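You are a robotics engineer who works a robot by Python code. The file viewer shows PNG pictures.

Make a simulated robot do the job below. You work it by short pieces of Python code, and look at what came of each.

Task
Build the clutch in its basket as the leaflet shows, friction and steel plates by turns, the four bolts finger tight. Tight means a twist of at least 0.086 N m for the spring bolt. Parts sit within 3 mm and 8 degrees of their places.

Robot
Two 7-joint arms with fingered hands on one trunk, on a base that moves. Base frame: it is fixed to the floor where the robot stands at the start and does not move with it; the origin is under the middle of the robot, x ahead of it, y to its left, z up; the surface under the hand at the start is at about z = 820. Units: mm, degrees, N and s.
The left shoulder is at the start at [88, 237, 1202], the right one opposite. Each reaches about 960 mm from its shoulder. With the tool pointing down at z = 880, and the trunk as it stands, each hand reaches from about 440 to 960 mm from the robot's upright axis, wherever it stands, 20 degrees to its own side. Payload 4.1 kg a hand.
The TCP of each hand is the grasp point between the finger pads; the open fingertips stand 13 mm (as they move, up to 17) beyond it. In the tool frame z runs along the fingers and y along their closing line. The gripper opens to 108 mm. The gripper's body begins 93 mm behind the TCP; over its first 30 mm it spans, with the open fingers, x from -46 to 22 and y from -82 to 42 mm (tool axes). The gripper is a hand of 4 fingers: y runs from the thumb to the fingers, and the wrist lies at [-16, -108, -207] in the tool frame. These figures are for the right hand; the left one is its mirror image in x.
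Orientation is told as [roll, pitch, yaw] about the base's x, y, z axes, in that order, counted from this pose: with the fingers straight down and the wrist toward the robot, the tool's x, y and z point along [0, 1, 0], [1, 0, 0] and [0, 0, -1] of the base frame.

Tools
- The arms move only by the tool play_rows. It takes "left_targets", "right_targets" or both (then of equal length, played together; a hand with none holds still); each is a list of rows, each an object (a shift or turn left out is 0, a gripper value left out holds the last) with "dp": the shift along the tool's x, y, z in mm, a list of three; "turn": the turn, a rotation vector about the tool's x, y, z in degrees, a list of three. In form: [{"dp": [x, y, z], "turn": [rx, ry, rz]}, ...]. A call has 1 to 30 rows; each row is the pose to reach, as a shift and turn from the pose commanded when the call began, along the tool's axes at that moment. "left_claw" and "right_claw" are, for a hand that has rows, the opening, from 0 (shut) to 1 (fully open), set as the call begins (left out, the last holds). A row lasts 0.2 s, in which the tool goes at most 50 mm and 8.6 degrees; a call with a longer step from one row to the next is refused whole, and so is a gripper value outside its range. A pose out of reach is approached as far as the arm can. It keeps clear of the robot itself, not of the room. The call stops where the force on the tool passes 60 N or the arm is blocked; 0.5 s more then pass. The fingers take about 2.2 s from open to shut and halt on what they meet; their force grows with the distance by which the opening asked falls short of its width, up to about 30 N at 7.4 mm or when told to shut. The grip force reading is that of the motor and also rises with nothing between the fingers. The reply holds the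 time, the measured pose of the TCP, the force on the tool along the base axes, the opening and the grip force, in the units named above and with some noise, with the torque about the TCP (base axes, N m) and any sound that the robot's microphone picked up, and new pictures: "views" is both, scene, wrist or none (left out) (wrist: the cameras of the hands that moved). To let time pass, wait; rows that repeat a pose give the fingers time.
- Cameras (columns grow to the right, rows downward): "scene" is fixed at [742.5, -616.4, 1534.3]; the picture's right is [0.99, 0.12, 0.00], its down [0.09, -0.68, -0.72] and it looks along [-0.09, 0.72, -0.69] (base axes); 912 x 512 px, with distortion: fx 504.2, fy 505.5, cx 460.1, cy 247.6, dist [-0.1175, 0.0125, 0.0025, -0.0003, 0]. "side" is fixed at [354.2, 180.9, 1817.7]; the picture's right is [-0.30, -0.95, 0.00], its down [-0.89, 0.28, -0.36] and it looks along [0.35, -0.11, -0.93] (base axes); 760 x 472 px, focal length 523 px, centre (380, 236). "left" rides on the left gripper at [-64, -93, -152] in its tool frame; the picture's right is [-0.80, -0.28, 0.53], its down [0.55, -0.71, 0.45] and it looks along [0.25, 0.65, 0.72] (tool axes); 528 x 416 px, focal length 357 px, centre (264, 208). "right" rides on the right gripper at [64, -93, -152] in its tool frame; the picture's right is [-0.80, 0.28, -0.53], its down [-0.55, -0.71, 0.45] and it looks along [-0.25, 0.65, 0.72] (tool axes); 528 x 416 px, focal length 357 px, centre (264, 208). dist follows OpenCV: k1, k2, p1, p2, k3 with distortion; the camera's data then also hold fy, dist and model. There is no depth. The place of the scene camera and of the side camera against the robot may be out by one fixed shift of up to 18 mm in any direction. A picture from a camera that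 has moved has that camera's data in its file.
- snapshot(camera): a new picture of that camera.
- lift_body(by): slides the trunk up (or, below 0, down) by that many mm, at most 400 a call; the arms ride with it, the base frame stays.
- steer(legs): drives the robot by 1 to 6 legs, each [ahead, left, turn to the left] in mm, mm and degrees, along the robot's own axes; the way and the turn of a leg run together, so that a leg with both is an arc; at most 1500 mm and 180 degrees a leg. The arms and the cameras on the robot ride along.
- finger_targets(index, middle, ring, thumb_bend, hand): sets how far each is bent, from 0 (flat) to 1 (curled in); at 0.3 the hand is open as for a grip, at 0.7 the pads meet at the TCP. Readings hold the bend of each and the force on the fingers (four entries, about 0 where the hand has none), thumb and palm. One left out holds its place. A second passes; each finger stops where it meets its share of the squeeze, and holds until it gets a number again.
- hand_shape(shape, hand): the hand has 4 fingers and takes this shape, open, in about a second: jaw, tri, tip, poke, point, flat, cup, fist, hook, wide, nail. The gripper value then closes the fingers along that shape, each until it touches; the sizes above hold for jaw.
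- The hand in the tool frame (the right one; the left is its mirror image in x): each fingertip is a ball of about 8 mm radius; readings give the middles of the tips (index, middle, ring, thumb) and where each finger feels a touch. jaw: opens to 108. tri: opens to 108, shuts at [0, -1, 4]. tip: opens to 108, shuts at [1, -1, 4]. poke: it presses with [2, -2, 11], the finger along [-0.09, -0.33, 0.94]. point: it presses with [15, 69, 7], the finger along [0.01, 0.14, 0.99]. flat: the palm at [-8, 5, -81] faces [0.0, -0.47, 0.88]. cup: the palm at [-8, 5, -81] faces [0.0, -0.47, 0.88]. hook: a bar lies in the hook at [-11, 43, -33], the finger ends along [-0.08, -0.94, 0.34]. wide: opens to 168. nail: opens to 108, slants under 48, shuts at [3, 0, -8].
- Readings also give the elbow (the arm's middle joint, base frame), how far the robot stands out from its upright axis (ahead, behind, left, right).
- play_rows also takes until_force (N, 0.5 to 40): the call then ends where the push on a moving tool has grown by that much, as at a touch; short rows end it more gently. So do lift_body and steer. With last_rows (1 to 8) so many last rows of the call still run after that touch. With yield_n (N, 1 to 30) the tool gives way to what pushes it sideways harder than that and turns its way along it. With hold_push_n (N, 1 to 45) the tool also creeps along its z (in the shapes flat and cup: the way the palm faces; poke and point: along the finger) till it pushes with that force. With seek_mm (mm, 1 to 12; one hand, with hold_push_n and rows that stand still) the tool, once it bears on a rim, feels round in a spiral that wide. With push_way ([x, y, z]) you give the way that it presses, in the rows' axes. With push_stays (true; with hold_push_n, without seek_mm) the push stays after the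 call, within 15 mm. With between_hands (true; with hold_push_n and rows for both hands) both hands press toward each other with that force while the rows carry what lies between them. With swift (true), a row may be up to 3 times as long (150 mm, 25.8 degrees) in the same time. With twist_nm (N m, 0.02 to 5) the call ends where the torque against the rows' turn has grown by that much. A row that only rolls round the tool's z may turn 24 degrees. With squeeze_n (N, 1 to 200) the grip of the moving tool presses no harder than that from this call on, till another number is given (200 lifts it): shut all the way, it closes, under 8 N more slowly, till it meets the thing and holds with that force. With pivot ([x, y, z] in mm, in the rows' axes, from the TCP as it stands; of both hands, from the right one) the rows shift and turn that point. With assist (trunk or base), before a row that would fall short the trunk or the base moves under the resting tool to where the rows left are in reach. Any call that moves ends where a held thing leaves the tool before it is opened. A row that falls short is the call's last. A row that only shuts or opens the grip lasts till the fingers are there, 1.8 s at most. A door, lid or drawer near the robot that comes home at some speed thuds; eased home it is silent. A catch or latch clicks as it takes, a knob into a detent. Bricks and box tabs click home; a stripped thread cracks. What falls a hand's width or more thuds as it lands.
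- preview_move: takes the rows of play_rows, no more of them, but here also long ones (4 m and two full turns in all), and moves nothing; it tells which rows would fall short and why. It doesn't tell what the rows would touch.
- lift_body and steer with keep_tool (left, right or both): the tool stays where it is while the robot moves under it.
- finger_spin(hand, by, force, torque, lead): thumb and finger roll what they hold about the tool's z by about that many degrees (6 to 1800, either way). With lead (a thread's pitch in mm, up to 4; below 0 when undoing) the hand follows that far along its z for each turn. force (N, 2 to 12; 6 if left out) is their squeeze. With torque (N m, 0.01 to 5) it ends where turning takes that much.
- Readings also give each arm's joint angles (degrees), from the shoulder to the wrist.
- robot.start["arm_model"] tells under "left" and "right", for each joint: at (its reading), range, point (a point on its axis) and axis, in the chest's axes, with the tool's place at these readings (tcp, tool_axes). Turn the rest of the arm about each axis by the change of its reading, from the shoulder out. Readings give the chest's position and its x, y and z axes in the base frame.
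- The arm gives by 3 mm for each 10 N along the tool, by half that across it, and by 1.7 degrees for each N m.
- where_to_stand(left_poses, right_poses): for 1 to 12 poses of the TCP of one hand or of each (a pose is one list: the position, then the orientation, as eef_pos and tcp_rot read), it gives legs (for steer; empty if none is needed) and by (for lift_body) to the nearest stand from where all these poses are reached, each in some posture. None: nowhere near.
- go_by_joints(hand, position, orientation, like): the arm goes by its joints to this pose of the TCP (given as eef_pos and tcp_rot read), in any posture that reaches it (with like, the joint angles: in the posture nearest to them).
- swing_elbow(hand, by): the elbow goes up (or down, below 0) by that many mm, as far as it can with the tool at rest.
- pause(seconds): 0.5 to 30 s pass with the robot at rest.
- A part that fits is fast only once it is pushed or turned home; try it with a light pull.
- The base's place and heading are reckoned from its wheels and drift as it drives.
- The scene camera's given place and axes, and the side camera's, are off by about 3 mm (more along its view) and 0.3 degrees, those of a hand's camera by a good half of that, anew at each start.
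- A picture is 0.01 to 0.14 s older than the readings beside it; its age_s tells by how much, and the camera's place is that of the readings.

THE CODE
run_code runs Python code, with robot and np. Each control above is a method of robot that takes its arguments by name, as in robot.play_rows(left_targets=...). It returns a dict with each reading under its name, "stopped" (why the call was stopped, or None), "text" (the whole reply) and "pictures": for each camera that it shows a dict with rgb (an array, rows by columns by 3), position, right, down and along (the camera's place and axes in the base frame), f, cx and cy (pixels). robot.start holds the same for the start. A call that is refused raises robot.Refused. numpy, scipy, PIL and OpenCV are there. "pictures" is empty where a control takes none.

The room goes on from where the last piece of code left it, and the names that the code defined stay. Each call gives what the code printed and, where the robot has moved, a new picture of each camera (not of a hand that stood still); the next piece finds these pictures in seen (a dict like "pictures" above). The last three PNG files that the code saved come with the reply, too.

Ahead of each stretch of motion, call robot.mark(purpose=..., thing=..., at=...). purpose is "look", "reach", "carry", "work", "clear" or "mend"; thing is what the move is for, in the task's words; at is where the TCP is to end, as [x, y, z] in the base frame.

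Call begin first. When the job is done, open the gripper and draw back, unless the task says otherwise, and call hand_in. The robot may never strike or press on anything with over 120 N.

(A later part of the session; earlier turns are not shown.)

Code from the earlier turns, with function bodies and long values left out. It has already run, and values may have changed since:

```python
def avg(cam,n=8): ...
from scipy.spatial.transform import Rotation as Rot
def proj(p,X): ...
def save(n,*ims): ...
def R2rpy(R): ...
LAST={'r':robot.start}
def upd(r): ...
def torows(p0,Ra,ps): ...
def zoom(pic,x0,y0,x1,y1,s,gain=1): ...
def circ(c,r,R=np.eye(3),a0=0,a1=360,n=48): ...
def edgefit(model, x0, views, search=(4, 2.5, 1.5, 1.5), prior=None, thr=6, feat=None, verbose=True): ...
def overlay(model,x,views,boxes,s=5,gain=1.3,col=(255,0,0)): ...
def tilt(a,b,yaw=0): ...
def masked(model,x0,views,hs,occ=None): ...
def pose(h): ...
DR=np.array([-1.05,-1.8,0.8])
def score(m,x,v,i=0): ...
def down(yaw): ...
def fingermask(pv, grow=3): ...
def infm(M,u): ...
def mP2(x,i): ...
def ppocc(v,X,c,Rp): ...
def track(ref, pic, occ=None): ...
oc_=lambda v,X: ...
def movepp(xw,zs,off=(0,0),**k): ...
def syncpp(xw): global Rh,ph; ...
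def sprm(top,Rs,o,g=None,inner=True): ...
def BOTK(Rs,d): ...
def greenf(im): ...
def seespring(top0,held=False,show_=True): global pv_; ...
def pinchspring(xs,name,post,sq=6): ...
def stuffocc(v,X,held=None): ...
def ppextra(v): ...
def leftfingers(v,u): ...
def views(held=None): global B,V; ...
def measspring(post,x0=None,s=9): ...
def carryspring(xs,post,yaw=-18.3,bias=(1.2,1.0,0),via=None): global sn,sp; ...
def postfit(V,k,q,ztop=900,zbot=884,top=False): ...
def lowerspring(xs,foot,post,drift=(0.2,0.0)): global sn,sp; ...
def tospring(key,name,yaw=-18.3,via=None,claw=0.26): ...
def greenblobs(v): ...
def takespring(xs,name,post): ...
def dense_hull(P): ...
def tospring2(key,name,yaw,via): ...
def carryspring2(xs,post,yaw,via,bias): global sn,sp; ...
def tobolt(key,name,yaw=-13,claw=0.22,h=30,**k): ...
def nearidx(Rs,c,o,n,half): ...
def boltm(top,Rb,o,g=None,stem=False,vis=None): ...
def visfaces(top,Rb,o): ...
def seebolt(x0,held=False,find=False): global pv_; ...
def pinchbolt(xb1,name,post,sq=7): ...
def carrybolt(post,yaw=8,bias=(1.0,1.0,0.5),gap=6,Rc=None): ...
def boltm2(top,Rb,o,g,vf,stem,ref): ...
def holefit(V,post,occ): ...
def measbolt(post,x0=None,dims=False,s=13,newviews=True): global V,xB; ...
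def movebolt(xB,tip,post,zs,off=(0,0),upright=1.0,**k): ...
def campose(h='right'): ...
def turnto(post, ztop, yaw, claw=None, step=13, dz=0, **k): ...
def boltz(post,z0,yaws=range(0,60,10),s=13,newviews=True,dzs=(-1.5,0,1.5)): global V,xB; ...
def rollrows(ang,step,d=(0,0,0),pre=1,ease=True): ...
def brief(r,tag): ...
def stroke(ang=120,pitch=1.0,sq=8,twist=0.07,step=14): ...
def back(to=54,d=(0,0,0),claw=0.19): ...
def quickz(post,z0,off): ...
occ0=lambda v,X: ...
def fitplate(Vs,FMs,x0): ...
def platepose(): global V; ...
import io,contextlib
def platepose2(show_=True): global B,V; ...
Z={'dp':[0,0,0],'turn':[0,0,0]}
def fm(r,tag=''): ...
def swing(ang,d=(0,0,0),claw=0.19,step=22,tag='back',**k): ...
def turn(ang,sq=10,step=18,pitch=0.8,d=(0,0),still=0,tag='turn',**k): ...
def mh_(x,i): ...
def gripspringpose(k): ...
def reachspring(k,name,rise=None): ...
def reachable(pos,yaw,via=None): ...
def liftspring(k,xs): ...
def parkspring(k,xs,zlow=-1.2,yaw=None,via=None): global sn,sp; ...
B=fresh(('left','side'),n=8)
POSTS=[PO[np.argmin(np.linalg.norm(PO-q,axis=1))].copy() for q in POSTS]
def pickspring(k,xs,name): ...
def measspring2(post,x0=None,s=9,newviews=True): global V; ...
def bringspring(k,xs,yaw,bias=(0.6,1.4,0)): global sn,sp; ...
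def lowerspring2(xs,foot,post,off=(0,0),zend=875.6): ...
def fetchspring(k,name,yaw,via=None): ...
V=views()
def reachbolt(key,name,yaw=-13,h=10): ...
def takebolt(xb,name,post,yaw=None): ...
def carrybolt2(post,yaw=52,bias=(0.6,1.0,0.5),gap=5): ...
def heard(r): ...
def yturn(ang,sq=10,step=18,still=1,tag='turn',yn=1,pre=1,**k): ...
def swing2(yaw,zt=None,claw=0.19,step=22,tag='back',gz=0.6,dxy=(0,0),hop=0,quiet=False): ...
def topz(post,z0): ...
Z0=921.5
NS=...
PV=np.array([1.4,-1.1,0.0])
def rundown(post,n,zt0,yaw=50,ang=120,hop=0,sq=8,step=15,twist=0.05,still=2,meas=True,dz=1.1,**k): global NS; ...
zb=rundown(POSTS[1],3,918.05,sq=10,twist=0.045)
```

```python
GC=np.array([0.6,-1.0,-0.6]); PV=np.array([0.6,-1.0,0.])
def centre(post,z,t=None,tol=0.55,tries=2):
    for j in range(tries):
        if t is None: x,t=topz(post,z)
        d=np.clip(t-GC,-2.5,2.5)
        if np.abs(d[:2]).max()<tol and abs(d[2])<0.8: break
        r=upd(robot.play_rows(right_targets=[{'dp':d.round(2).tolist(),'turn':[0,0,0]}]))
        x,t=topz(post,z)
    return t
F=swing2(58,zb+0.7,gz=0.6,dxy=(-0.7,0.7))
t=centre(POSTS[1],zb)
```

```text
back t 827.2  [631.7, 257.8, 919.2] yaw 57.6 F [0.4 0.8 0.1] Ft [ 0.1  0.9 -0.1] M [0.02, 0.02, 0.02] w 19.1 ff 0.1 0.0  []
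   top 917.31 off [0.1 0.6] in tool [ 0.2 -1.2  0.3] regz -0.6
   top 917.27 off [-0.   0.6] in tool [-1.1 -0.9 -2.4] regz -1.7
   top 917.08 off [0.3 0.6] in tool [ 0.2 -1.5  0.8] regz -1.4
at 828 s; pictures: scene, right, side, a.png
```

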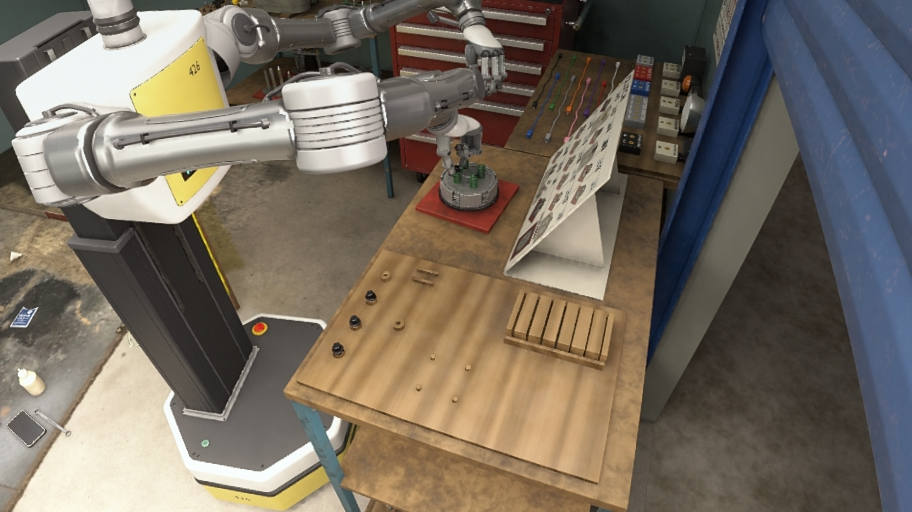

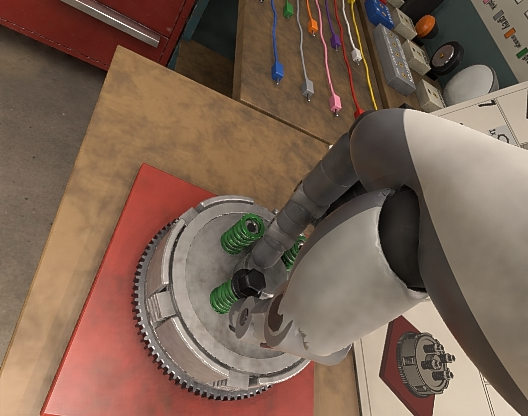

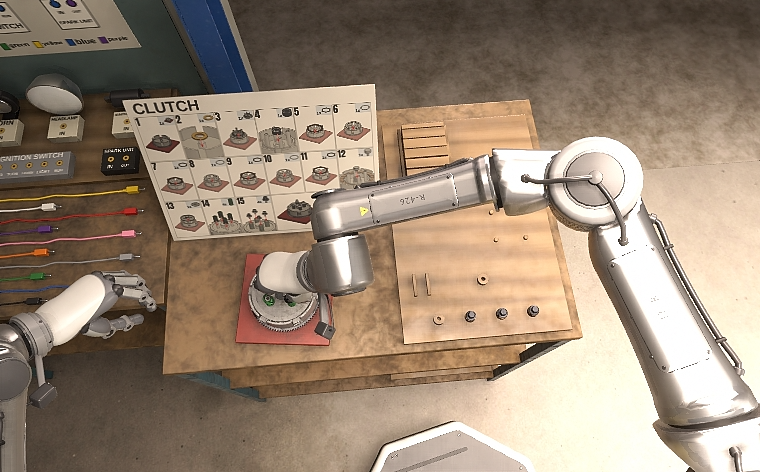

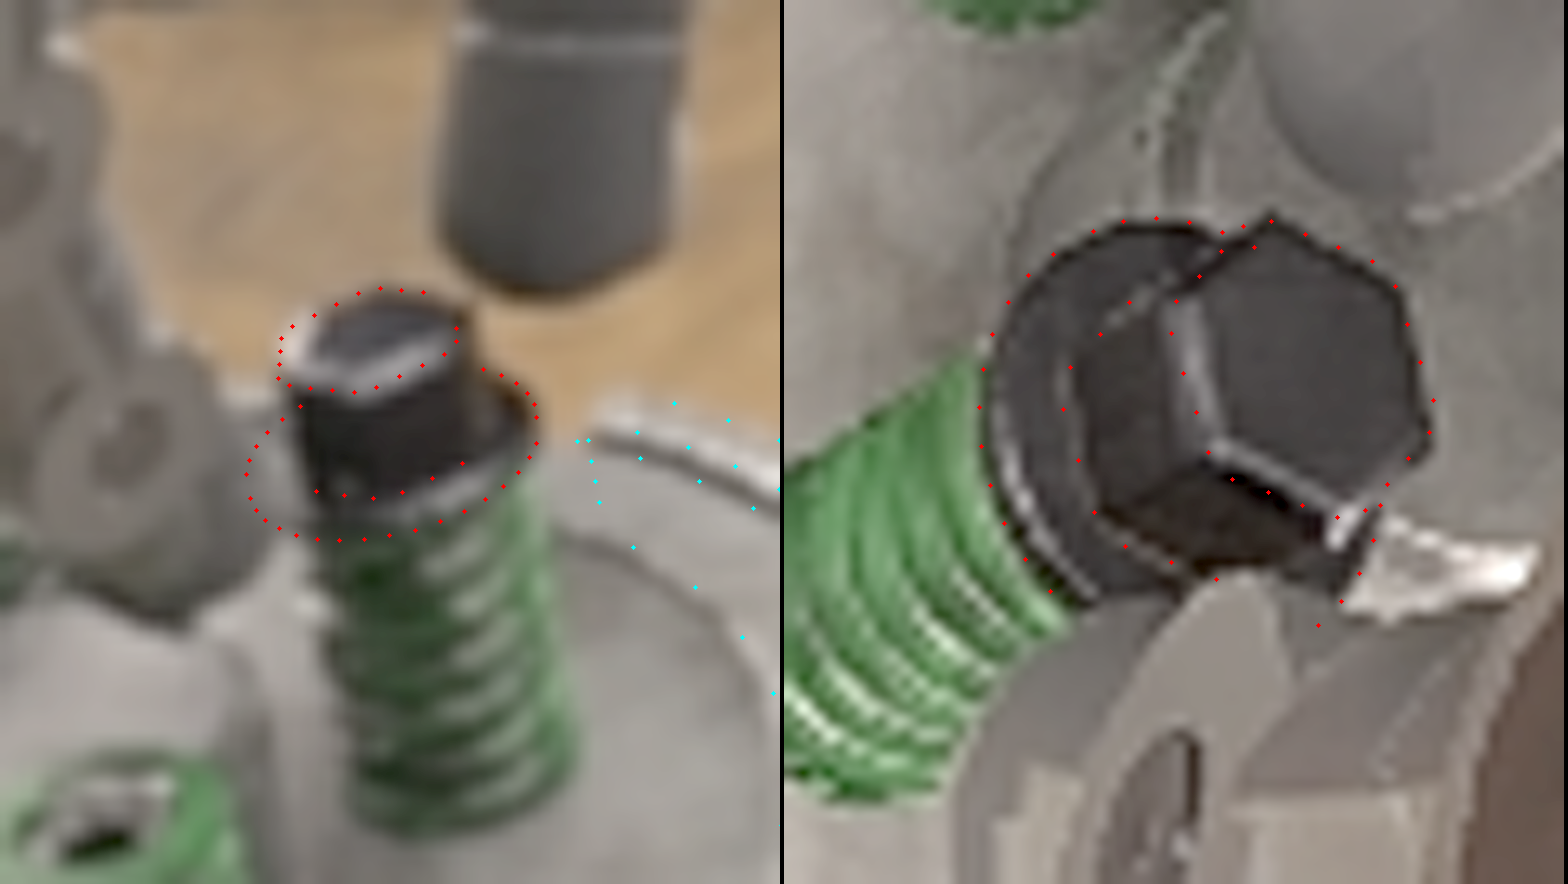

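```python
def pinch(sq,d=(0,0,0),n=4):
    r=upd(robot.play_rows(right_targets=[{'dp':list(map(float,d)),'turn':[0,0,0]}]*n,right_claw=0.0,squeeze_n=sq)); return fm(r,'pinch')
def tstep(ang,F=None,g=0.22,step=10,still=3,twist=0.06,fz=2.5,tag='step'):
    # one step of turning; the last side force is answered by a small shift
    p,R=pose('right'); d=np.array([0,0,ang/360.])
    if F is not None:
        f=R.T@F; fl=f[:2]*max(0,1-0.5/max(np.linalg.norm(f[:2]),1e-6)); d[:2]+=np.clip(g*fl,-.8,.8); d[2]+=np.clip(0.3*(fz+f[2]),-.6,.6)
    N=max(1,int(np.ceil(abs(ang)/step))); rows=[]
    for a in (np.arange(N)+1)/N:
        Q=Rot.from_euler('z',ang*a,degrees=True).as_matrix(); rows.append({'dp':(d*min(1,2*a)+PV-Q@PV).round(3).tolist(),'turn':[0,0,round(float(ang*a),3)]})
    rows+=[rows[-1]]*still
    r=upd(robot.play_rows(right_targets=rows,**({'twist_nm':twist} if twist else {}))); F=fm(r,tag); print('        tips',r['right_fingertips'][0],r['right_fingertips'][3],'thumb touch',r['right_touch'][3]); return F
F=pinch(18,d=(0,-0.2,1.0),n=5)
for k in range(4):
    if np.linalg.norm(F[:2])>3.3 or heard(LAST['r']) or LAST['r']['stopped'] or LAST['r']['right_moment'][2]>0.075: break
    F=tstep(30,F)
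```

```text
pinch t 829.7  [631.9, 257.5, 919.7] yaw 57.8 Fm [0.9 0.5 1. ] Ft [-0.5  0.9 -1. ] M [0.01, -0.01, 0.02] w 5.7 ff 9.8 7.9 [1.0, 5.8, 5.7] []
step t 831.0  [631.4, 257.2, 919.6] yaw 27.7 Fm [1.1 0.9 2.9] Ft [ 0.3  1.4 -2.9] M [0.07, -0.02, 0.0] w 4.9 ff 22.9 17.7 [1.6, 6.3, 5.2] []
        tips [1.6, 10.2, 5.2] [-0.3, -12.0, 3.2] thumb touch [1.0, -6.7, 2.9]
step t 832.3  [631.2, 254.9, 919.8] yaw -2.3 Fm [-0.6  0.1  1.2] Ft [ 0.1 -0.6 -1.2] M [0.0, -0.01, 0.01] w 4.9 ff 19.6 18.0 [1.7, 6.1, 5.0] []
        tips [1.6, 10.2, 5.2] [-0.3, -12.0, 3.2] thumb touch [0.1, -7.0, 3.3]
step t 833.6  [630.6, 255.0, 919.5] yaw -32.1 Fm [0.5 1.1 2.2] Ft [ 1.2 -0.2 -2.2] M [-0.01, -0.08, 0.03] w 4.9 ff 20.8 18.1 [1.6, 5.9, 6.0] []
        tips [1.6, 10.2, 5.2] [-0.3, -12.0, 3.2] thumb touch [1.0, -7.1, 3.2]
step t 835.3  [629.8, 254.8, 919.7] yaw -62.2 Fm [-0.7  0.5  3.4] Ft [-0.4 -0.7 -3.4] M [-0.01, -0.04, 0.02] w 5.0 ff 21.4 19.3 [2.2, 6.2, 5.4] []
        tips [1.6, 10.2, 5.2] [-0.3, -12.0, 3.2] thumb touch [1.5, -7.7, 2.9]
at 835 s; pictures: scene, right, side
```

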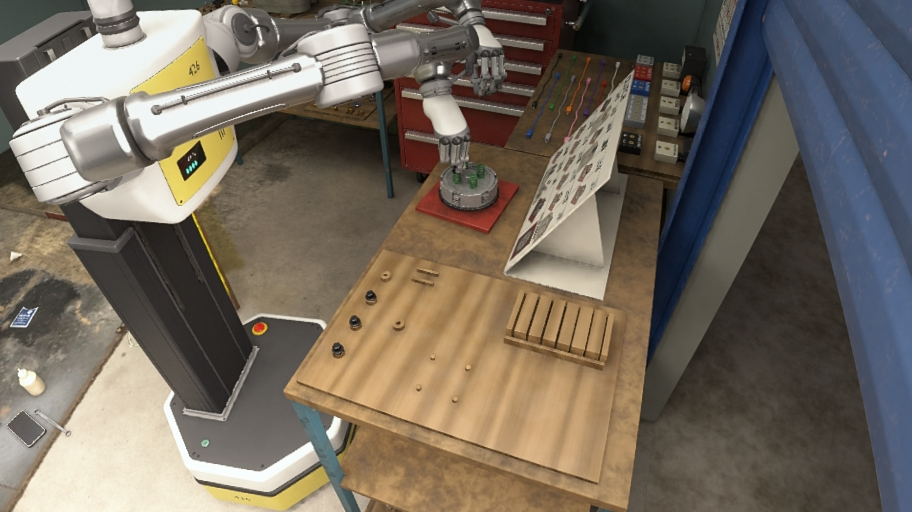

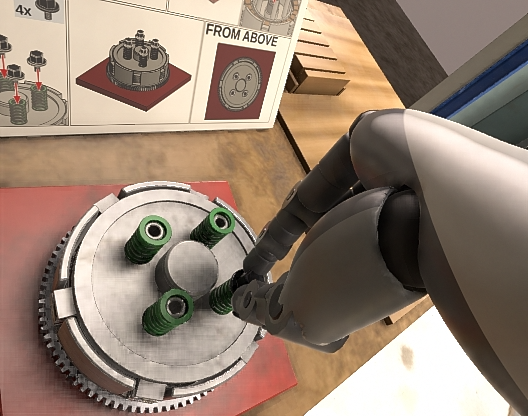

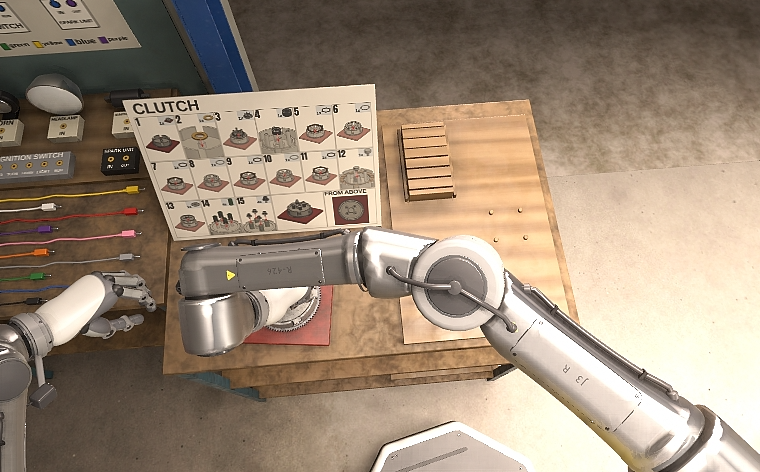

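```python
NS+=1; zb=916.85
def regrip(post,z,yaw,sq=18,hop=0):
    F=swing2(yaw,z+1.4,gz=0.5,hop=hop); assert np.linalg.norm(F)<3 and not heard(LAST['r'])
    x,t=topz(post,z); d=np.clip((t-GC)*[.8,.8,.7],-2,2); assert np.abs(t-GC).max()<3.5
    return pinch(sq,d=d.round(2),n=5),x
def steps(F,n,ang=30,stopM=0.075,**k):
    for j in range(n):
        r=LAST['r']
        if np.linalg.norm(F[:2])>3.3 or heard(r) or r['stopped'] or (j and r['right_moment'][2]>stopM): print('STOP'); break
        F=tstep(ang,F,**k)
    return F
F,x=regrip(POSTS[1],zb,58); F=steps(F,4)
```

```text
back t 838.3  [632.3, 257.8, 917.2] yaw 58.2 F [ 0.5  0.2 -0.4] Ft [-0.3  0.4  0.4] M [-0.02, 0.01, -0.01] w 20.6 ff 0.1 0.1  []
   top 916.64 off [0.2 0.2] in tool [ 0.9 -1.2 -0.9] regz -0.6
pinch t 840.4  [632.7, 257.8, 919.0] yaw 58.1 Fm [1.  0.3 2.5] Ft [-0.7  0.8 -2.5] M [0.05, 0.01, 0.0] w 5.3 ff 13.9 12.3 [0.8, 5.1, 6.0] []
step t 841.8  [633.0, 257.2, 917.6] yaw 28.2 Fm [1.  0.1 3.2] Ft [-0.4  1.  -3.2] M [0.03, -0.07, 0.01] w 4.6 ff 21.2 18.6 [0.9, 4.7, 6.2] []
        tips [1.7, 9.4, 4.6] [-0.5, -12.9, 2.4] thumb touch [0.7, -7.2, 3.6]
step t 843.1  [632.2, 255.4, 918.7] yaw -1.7 Fm [-0.6 -0.3  3. ] Ft [-0.3 -0.5 -3. ] M [-0.01, -0.01, 0.0] w 4.0 ff 18.6 17.6 [0.8, 4.6, 6.1] []
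        tips [1.7, 9.0, 3.9] [-0.5, -12.9, 2.4] thumb touch [1.0, -8.1, 3.2]
step t 844.5  [630.8, 255.2, 919.0] yaw -32.0 Fm [-0.7  0.2  2.9] Ft [-0.2 -0.7 -2.9] M [0.03, -0.08, 0.01] w 4.9 ff 21.4 18.6 [1.0, 5.1, 6.0] []
        tips [1.7, 9.0, 3.9] [-0.5, -12.9, 2.4] thumb touch [0.9, -8.1, 2.9]
step t 845.9  [629.0, 255.5, 918.1] yaw -61.6 Fm [-0.7  0.5  2.9] Ft [-0.4 -0.8 -2.9] M [-0.08, -0.02, 0.02] w 4.9 ff 21.0 18.6 [1.2, 4.5, 6.2] []
        tips [1.7, 9.0, 3.9] [-0.5, -12.9, 2.4] thumb touch [1.3, -7.9, 2.5]
at 846 s; pictures: scene, side, a.png
```

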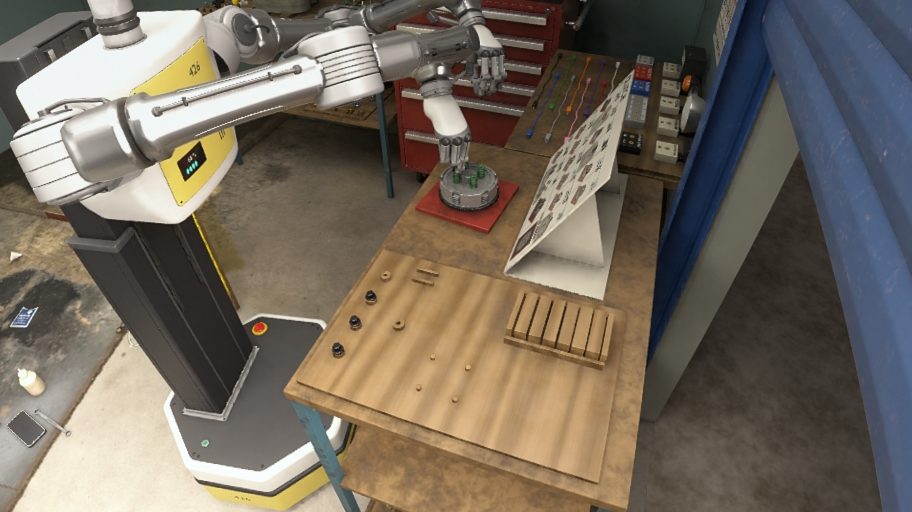

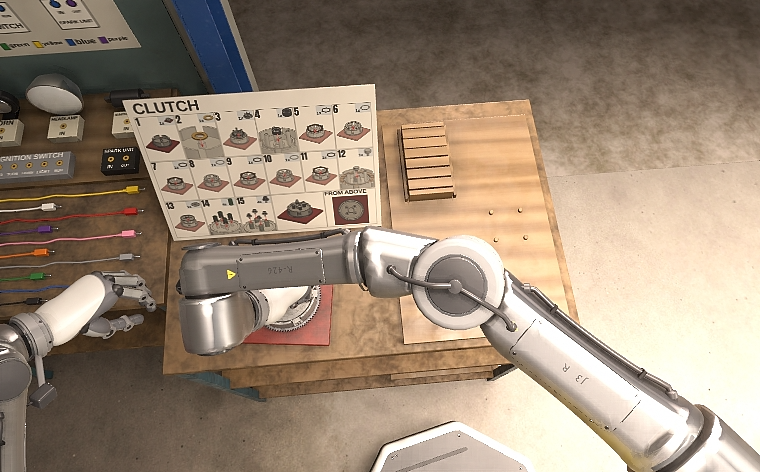

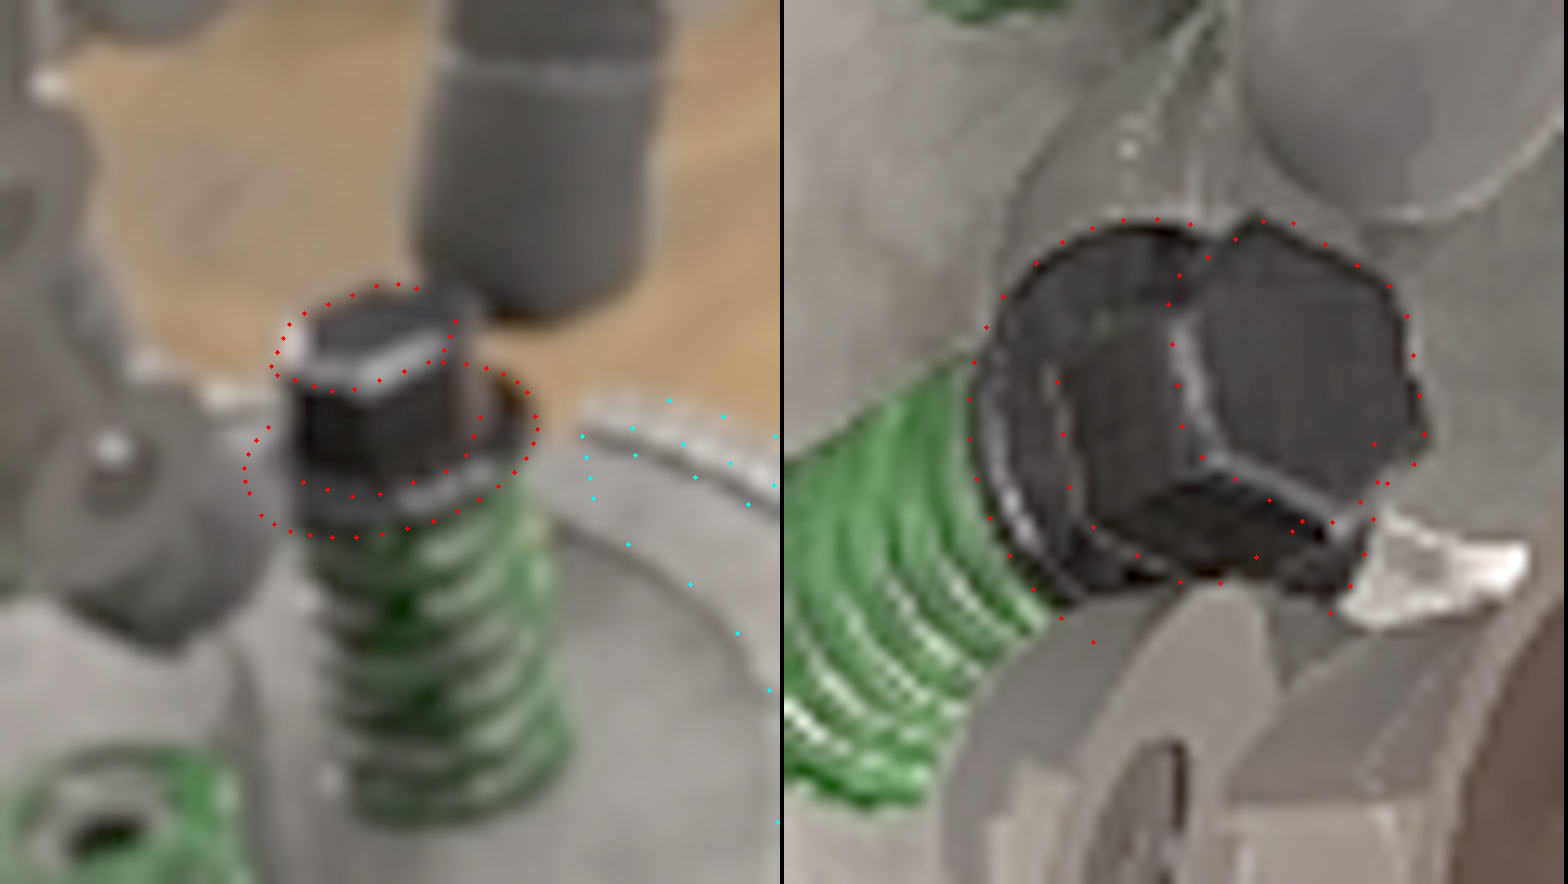

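```python
NS+=1; zb=916.4
F,x=regrip(POSTS[1],zb,58); F=steps(F,4,twist=0.05)
```

```text
back t 850.0  [631.7, 255.8, 918.2] yaw 58.0 F [ 0.5 -0.3 -0.1] Ft [-0.6  0.   0.1] M [-0.01, 0.04, 0.01] w 20.8 ff 0.0 0.0  []
   top 916.52 off [-0.   0.8] in tool [1.2 0.  0.7] regz 0.5
pinch t 851.3  [633.0, 256.8, 917.4] yaw 58.0 Fm [ 0.4 -0.1  2.3] Ft [-0.4  0.1 -2.3] M [-0.02, 0.01, 0.01] w 7.4 ff 5.3 5.5 [0.6, 7.7, 6.9] []
step t 853.1  [632.8, 256.1, 916.9] yaw 27.6 Fm [ 1.  -2.7  3. ] Ft [-2.9 -0.3 -3. ] M [0.01, 0.01, 0.0] w 7.3 ff 10.4 11.5 [2.6, 6.3, 4.9] []
        tips [1.3, 9.4, 4.3] [-0.1, -11.4, 2.4] thumb touch [3.4, -8.3, 4.1]
step t 854.7 stopped in row 5 (right hand): the torque grew by  [632.1, 251.7, 918.1] yaw -2.0 Fm [ -1.6 -10.    2.8] Ft [-10.1  -1.2  -2.9] M [-0.02, 0.0, 0.05] w 6.0 ff 14.5 15.3 [5.0, 3.7, 3.7] []
        tips [3.2, 7.2, 4.3] [1.2, -10.7, 3.5] thumb touch [3.4, -6.7, 2.9]
STOP
at 855 s; pictures: scene, right, side, a.png
```

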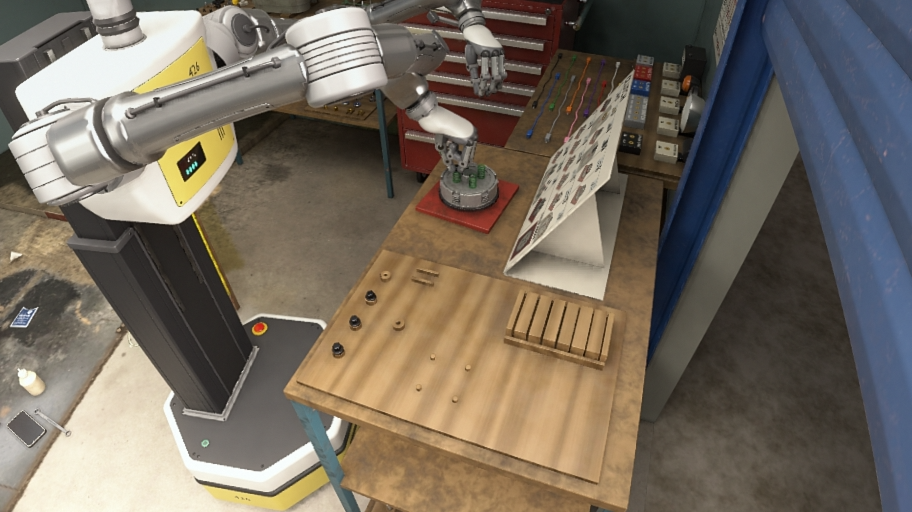

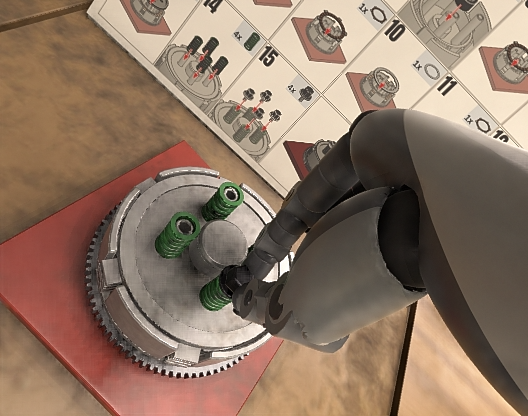

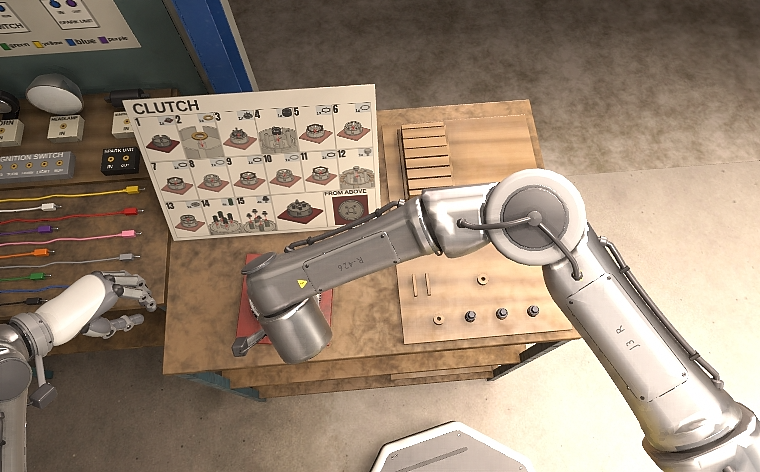

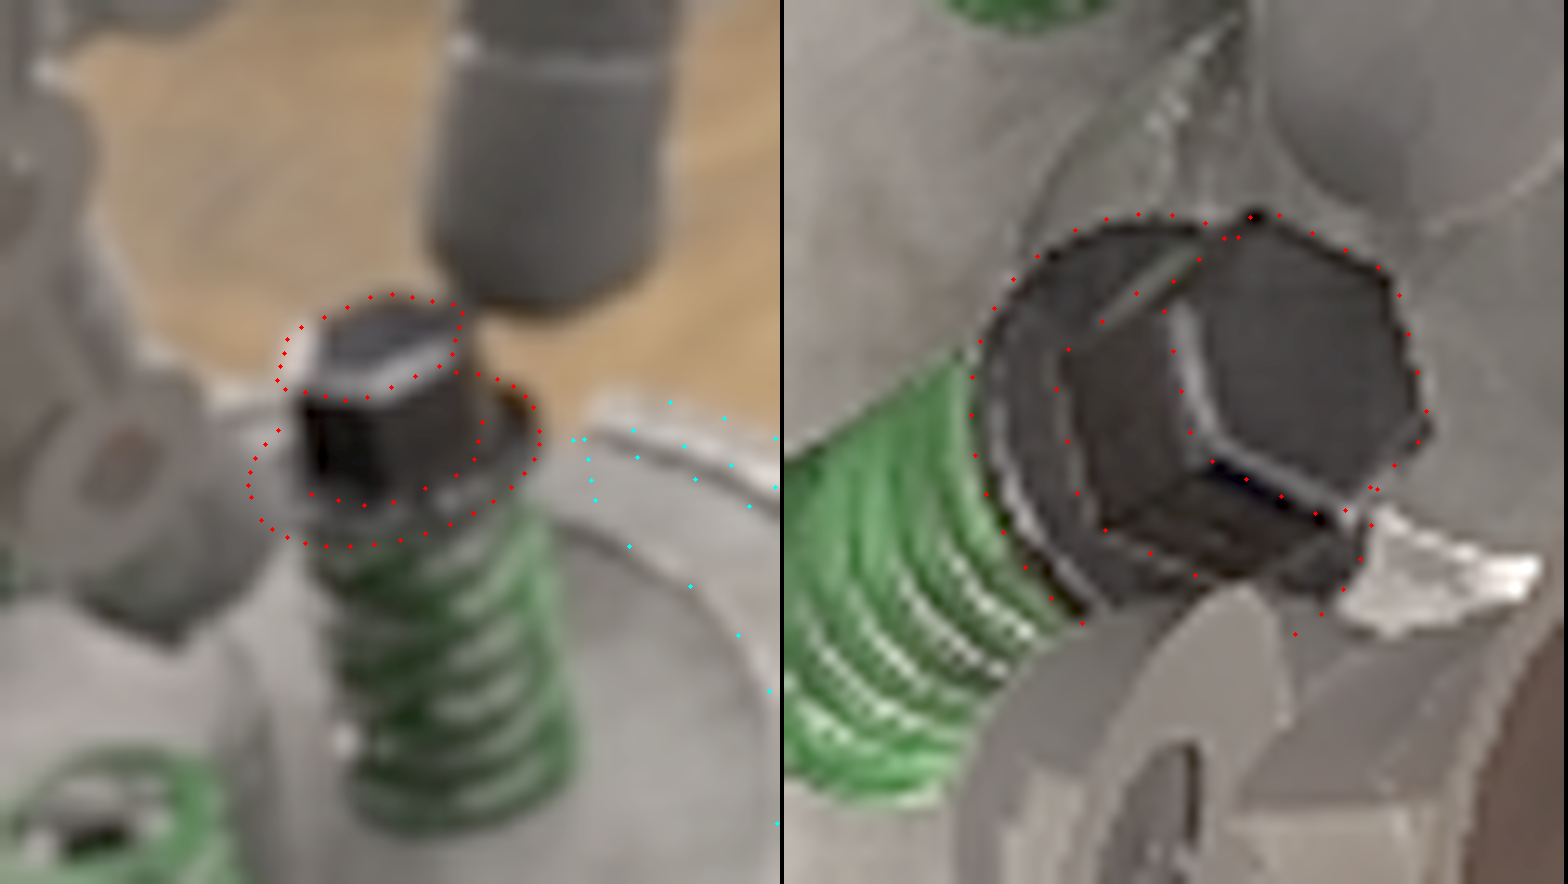

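```python
print([l for l in LAST['r']['text'].split('\n') if not l.startswith(('left_','right_'))])
pv=avg('right',4); pl=avg('left',4); xp=platepose2(False)
save('b.png',zoom(pv,205,235,295,325,9,1.8),zoom(pl,380,100,490,200,8,1.3))
```

```text
['t: 854.7', "right joints allow a turn about the tool's z of: [90.0, -70.0]", 'trunk travel left (down, up): [-674.0, 266.0]', 'robot x, y, heading: [77.1, 59.9, 0.1]', 'stands out: [648.0, 289.0, 666.0, 311.0]', 'chest position: [80.4, 63.4, 1166.6]', 'chest axes: [[1.0, 0.0012, -0.0035], [-0.0012, 1.0, -0.0019], [0.0035, 0.0019, 1.0]]', 'stopped in row 5 (right hand): the torque grew by the amount asked; the commanded pose is now the measured one']
reg [[-1.5, -3.6, 1.1], [-0.8, -2.3, 0.5]] [142, 146]
   plate [-0.4   0.4   0.69] tilt [-1.06  0.19]
at 855 s; pictures: b.png
```

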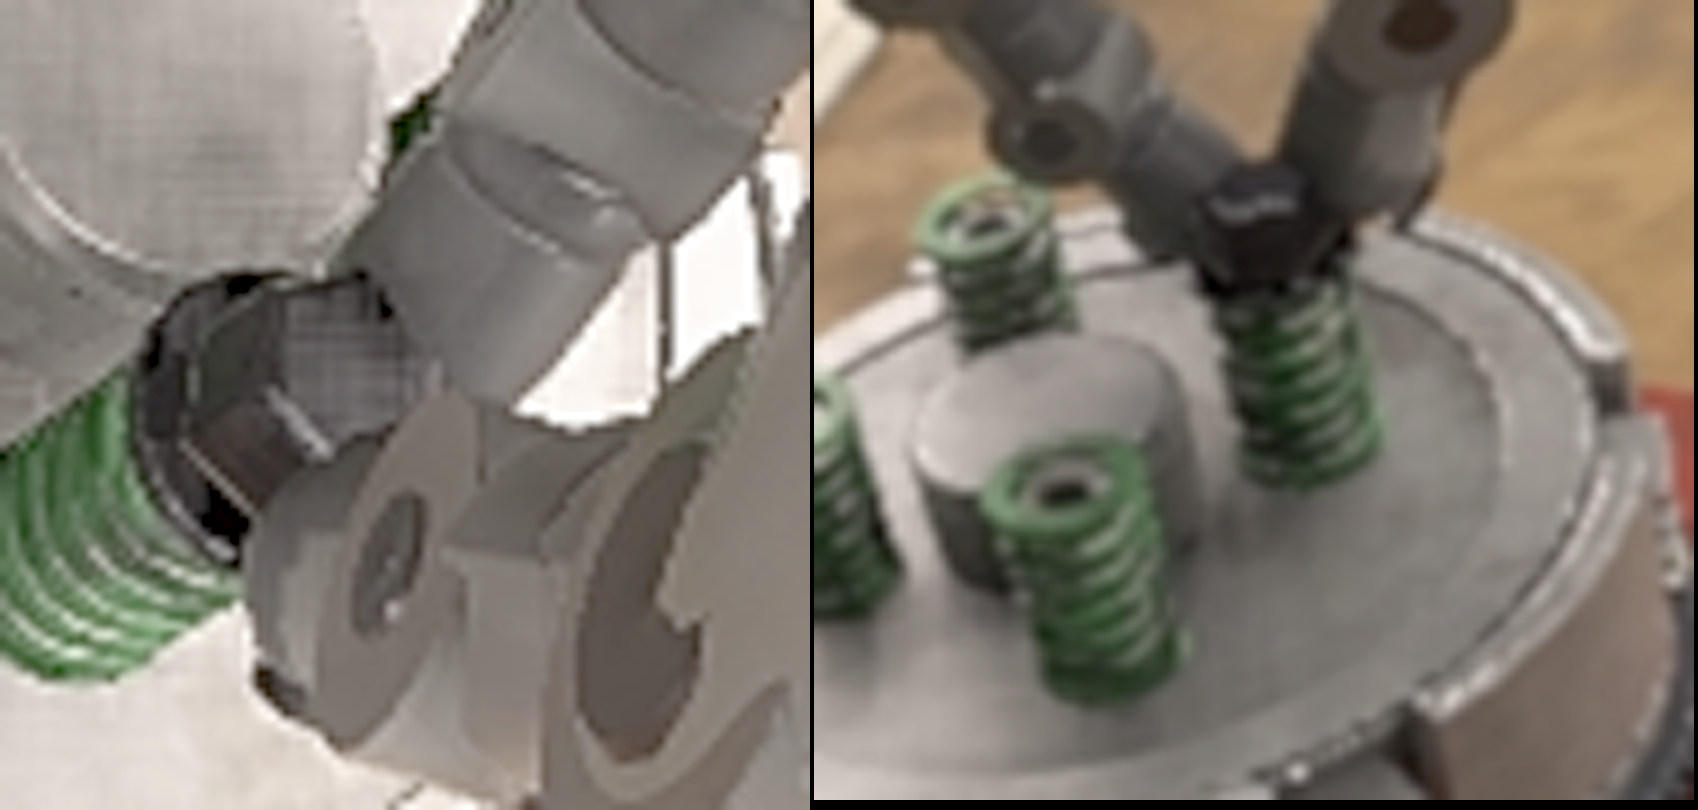

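```python
r=upd(robot.play_rows(right_targets=[Z]*2,right_claw=0.21)); fm(r,'open'); print(heard(r))
def hexfit(post,z,s=13):
    # the head's place and the heading of its flats, from the hand camera alone (height known)
    global V
    top=np.r_[post[:2],z]; V=views(np.vstack([circ(top,7)[0],circ(top-[0,0,10],9.5)[0],circ(top-[0,0,15],3)[0]])); v=V[1]; FM=fingermask(B['right'],1); o=v['position']; best=None; p,R=pose('right'); yh=R2rpy(R)[2]; res=[]
    for yw in yh+np.arange(-25,30,10):
        for dd in ([0,0],[.8,0],[-.8,0],[0,.8],[0,-.8]):
            vf=visfaces(top,tilt(0,0,yw),o); m=lambda y,i,vf=vf:boltm(np.r_[y[:2],z],tilt(0,0,y[2]),o,vis=vf); s0=np.r_[top[:2]+dd,yw]
            mm=masked(m,s0,[v],['x'],lambda i,X,u:infm(FM,u)); y=edgefit(mm,s0,[v],search=(2,1.5,1.2),prior=(1,1,6),verbose=False); sc_=score(mm,y,v); res.append((round(sc_,1),round((y[2]-yh+30)%60-30,1)))
            if best is None or sc_>best[0]: best=(sc_,y,mm)
    sc_,y,mm=best; t=R.T@(np.r_[y[:2],z]-(p-DR+v['regx'])); lag=(y[2]-yh+30)%60-30
    print('   flats at %.1f (hand %.1f, lag %.1f)'%(yh+lag,yh,lag),'off',(y[:2]-post[:2]).round(1),'in tool',t.round(1),sorted(res)[::-1][:6])
    u=proj(v,np.array([top-[0,0,6]]))[0].round().astype(int); save('a.png',*overlay(mm,y,[v],[(u[0]-28,u[1]-28,u[0]+28,u[1]+28)],s,1.7)); return yh+lag,t
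yf,t=hexfit(POSTS[1],916.35)
x,t2=topz(POSTS[1],916.35); yf,t=hexfit(POSTS[1],916.35)
```

```text
open t 857.0  [633.3, 247.9, 916.8] yaw -2.0 Fm [-0.7 -2.4  0.3] Ft [-2.4 -0.6 -0.4] M [0.01, 0.0, 0.0] w 21.0 ff 0.0 0.0  []
[]
reg [[-1.4, -3.2, 1.3], [-1.6, -2.1, 0.6]] [219, 207]
   flats at -14.7 (hand -2.0, lag -12.7) off [-0.7  1.8] in tool [10.2 -3.3  0.1] [(np.float64(33.3), np.float64(-12.7)), (np.float64(33.2), np.float64(-11.6)), (np.float64(32.6), np.float64(-6.4)), (np.float64(32.2), np.float64(-30.0)), (np.float64(31.9), np.float64(-11.6)), (np.float64(31.8), np.float64(17.6))]
   top 916.01 off [-0.5  1.6] in tool [10.  -3.1  0.4] regz 0.6
reg [[-1.3, -3.3, 1.2], [-1.7, -2.1, 0.6]] [219, 207]
   flats at -16.5 (hand -2.0, lag -14.5) off [-0.7  1.8] in tool [10.2 -3.3  0.1] [(np.float64(33.4), np.float64(-14.5)), (np.float64(33.3), np.float64(-5.0)), (np.float64(33.3), np.float64(-12.6)), (np.float64(33.2), np.float64(-11.3)), (np.float64(31.6), np.float64(-12.2)), (np.float64(31.5), np.float64(-28.4))]
at 857 s; pictures: scene, right, side, a.png
```

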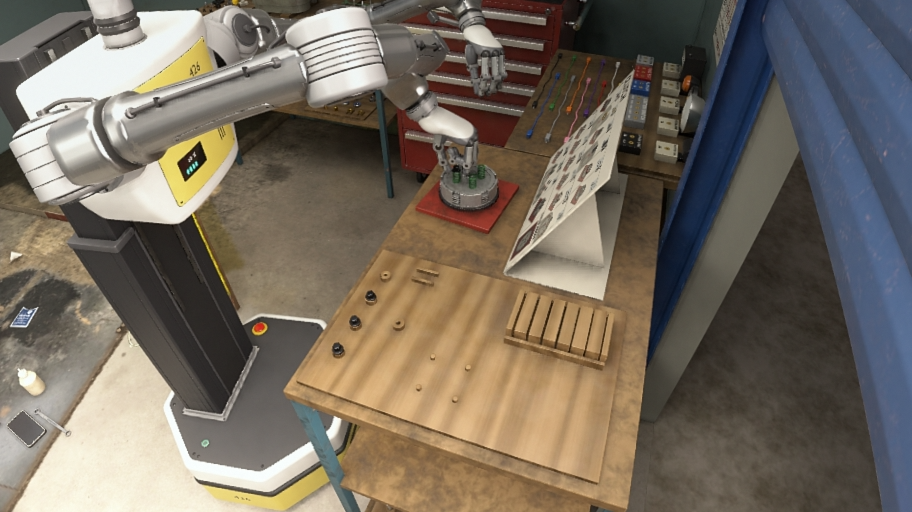

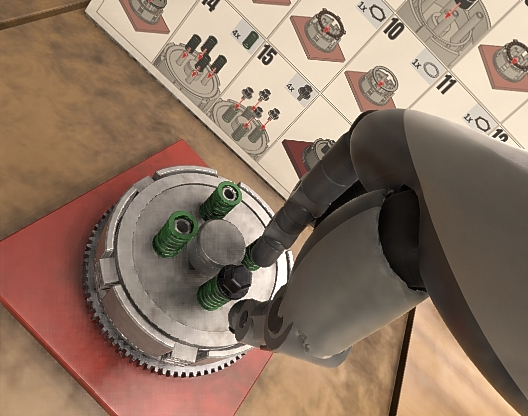

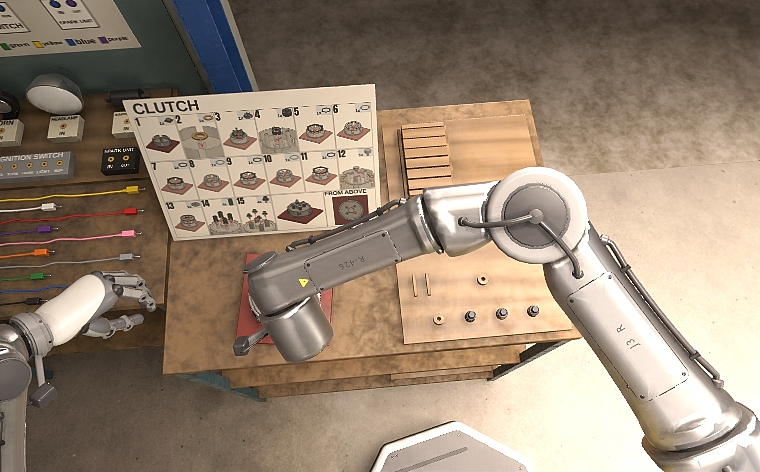

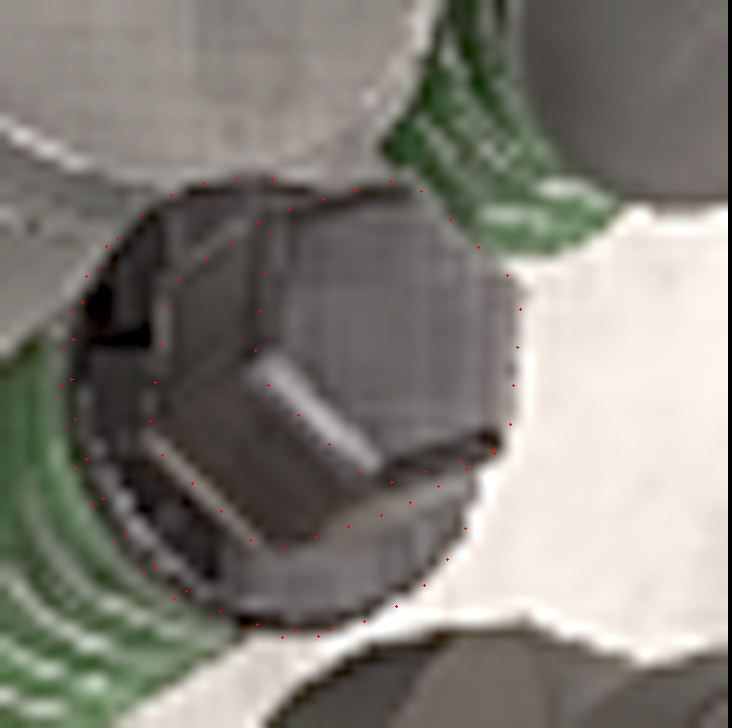

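```python
GC=np.array([0.6,-1.0,0.8])
def swing3(bxy,z,yaw,claw=None,step=20,hop=0):
    # to an upright pose at this yaw with the head's top at GC; needs fresh V
    p,R=pose('right'); sh=DR-V[1]['regx']; sh[2]=0.5*sh[2]+0.5*1.4; b=np.r_[bxy,z]+sh; y0=R2rpy(R)[2]; ang=yaw-y0; t0=R.T@(b-p)
    a0=np.sign(ang)*min(4,abs(ang)*.2); N=int(np.ceil(abs(ang-a0)/step))+1; w=np.ones(N); w[0]=.6; w[-1]=.45; f=np.cumsum(w)/w.sum()
    Q=down(y0+a0); L=[(b-Q@(t0*.3+GC*.7),Q)]
    for a in f:
        Q=down(y0+a0+(ang-a0)*a); L.append((b-Q@GC+[0,0,hop*min(1,3*(1-a),.5+2*a)],Q))
    r=upd(robot.play_rows(right_targets=torows(p,R,L),**({} if claw is None else {'right_claw':claw}))); return fm(r,'back')
P1=POSTS[1]+[-0.6,1.6,0]
F=swing3(P1[:2],916.35,48)
yf,t=hexfit(P1,916.35)
```

```text
Traceback (most recent call last):
  File "code256", line 11, in <module>
    F=swing3(P1[:2],916.35,48)
  File "code256", line 9, in swing3
    r=upd(robot.play_rows(right_targets=torows(p,R,L),**({} if claw is None else {'right_claw':claw}))); return fm(r,'back')
          ~~~~~~~~~~~~~~~^^^^^^^^^^^^^^^^^^^^^^^^^^^^^^^^^^^^^^^^^^^^^^^^^^^^^^^^^^^^^^^^^^^^^^^^^^^^^
Refused: row 2 steps farther than a row can; nothing moved
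at 857 s; pictures: scene, side
```

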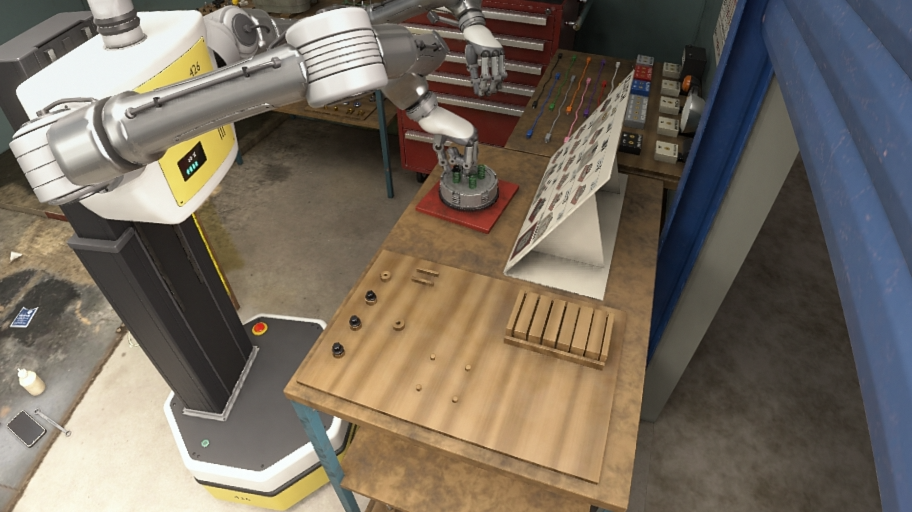

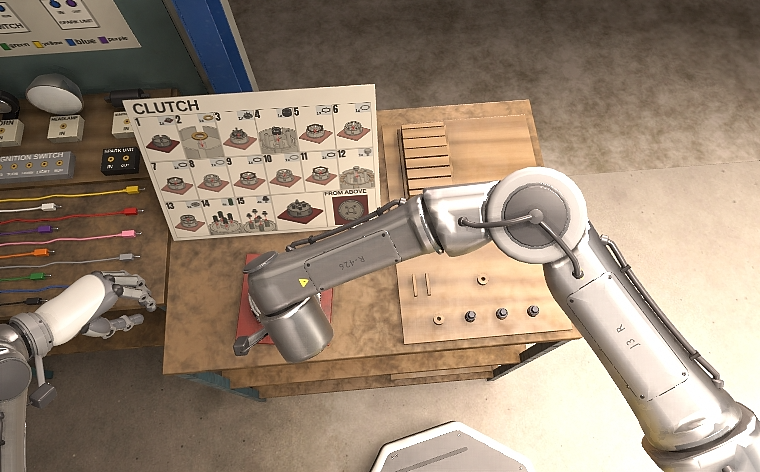

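```python
def swing3(bxy,z,yaw,claw=None,step=20,hop=0):
    p,R=pose('right'); sh=DR-V[1]['regx']; sh[2]=0.5*sh[2]+0.5*1.4; b=np.r_[bxy,z]+sh; y0=R2rpy(R)[2]; ang=yaw-y0; t0=R.T@(b-p)
    a0=np.sign(ang)*min(10,abs(ang)); L=[(b-down(y0+a0*.3)@(t0*.35+GC*.65)+[0,0,hop*.5],down(y0+a0*.3)),(b-down(y0+a0)@GC+[0,0,hop],down(y0+a0))]
    if abs(ang)>10:
        rest=ang-a0; a1=np.sign(rest)*min(8,abs(rest)); N=int(np.ceil(abs(rest-a1)/step))
        for j in range(N):
            Q=down(y0+a0+(rest-a1)*(j+1)/N); L.append((b-Q@GC+[0,0,hop],Q))
        Q=down(yaw); L.append((b-Q@GC,Q))
    r=upd(robot.play_rows(right_targets=torows(p,R,L),**({} if claw is None else {'right_claw':claw}))); return fm(r,'back')
F=swing3(P1[:2],916.35,48)
yf,t=hexfit(P1,916.35)
```

```text
back t 858.5  [630.2, 263.6, 917.0] yaw 48.1 F [-0.3  0.6  0.2] Ft [ 0.6  0.2 -0.2] M [0.01, -0.02, 0.02] w 20.9 ff 0.0 0.0  []
reg [[-0.2, -3.6, -0.4], [-2.4, -0.3, 0.7]] [215, 197]
   flats at 33.7 (hand 48.1, lag -14.4) off [-0.1  0.8] in tool [-3.7 -4.2  0.4] [(np.float64(34.0), np.float64(-14.4)), (np.float64(33.9), np.float64(-14.8)), (np.float64(33.9), np.float64(-14.8)), (np.float64(33.7), np.float64(-13.9)), (np.float64(33.6), np.float64(-14.9)), (np.float64(33.4), np.float64(-15.2))]
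at 858 s; pictures: scene, right, side, a.png
```

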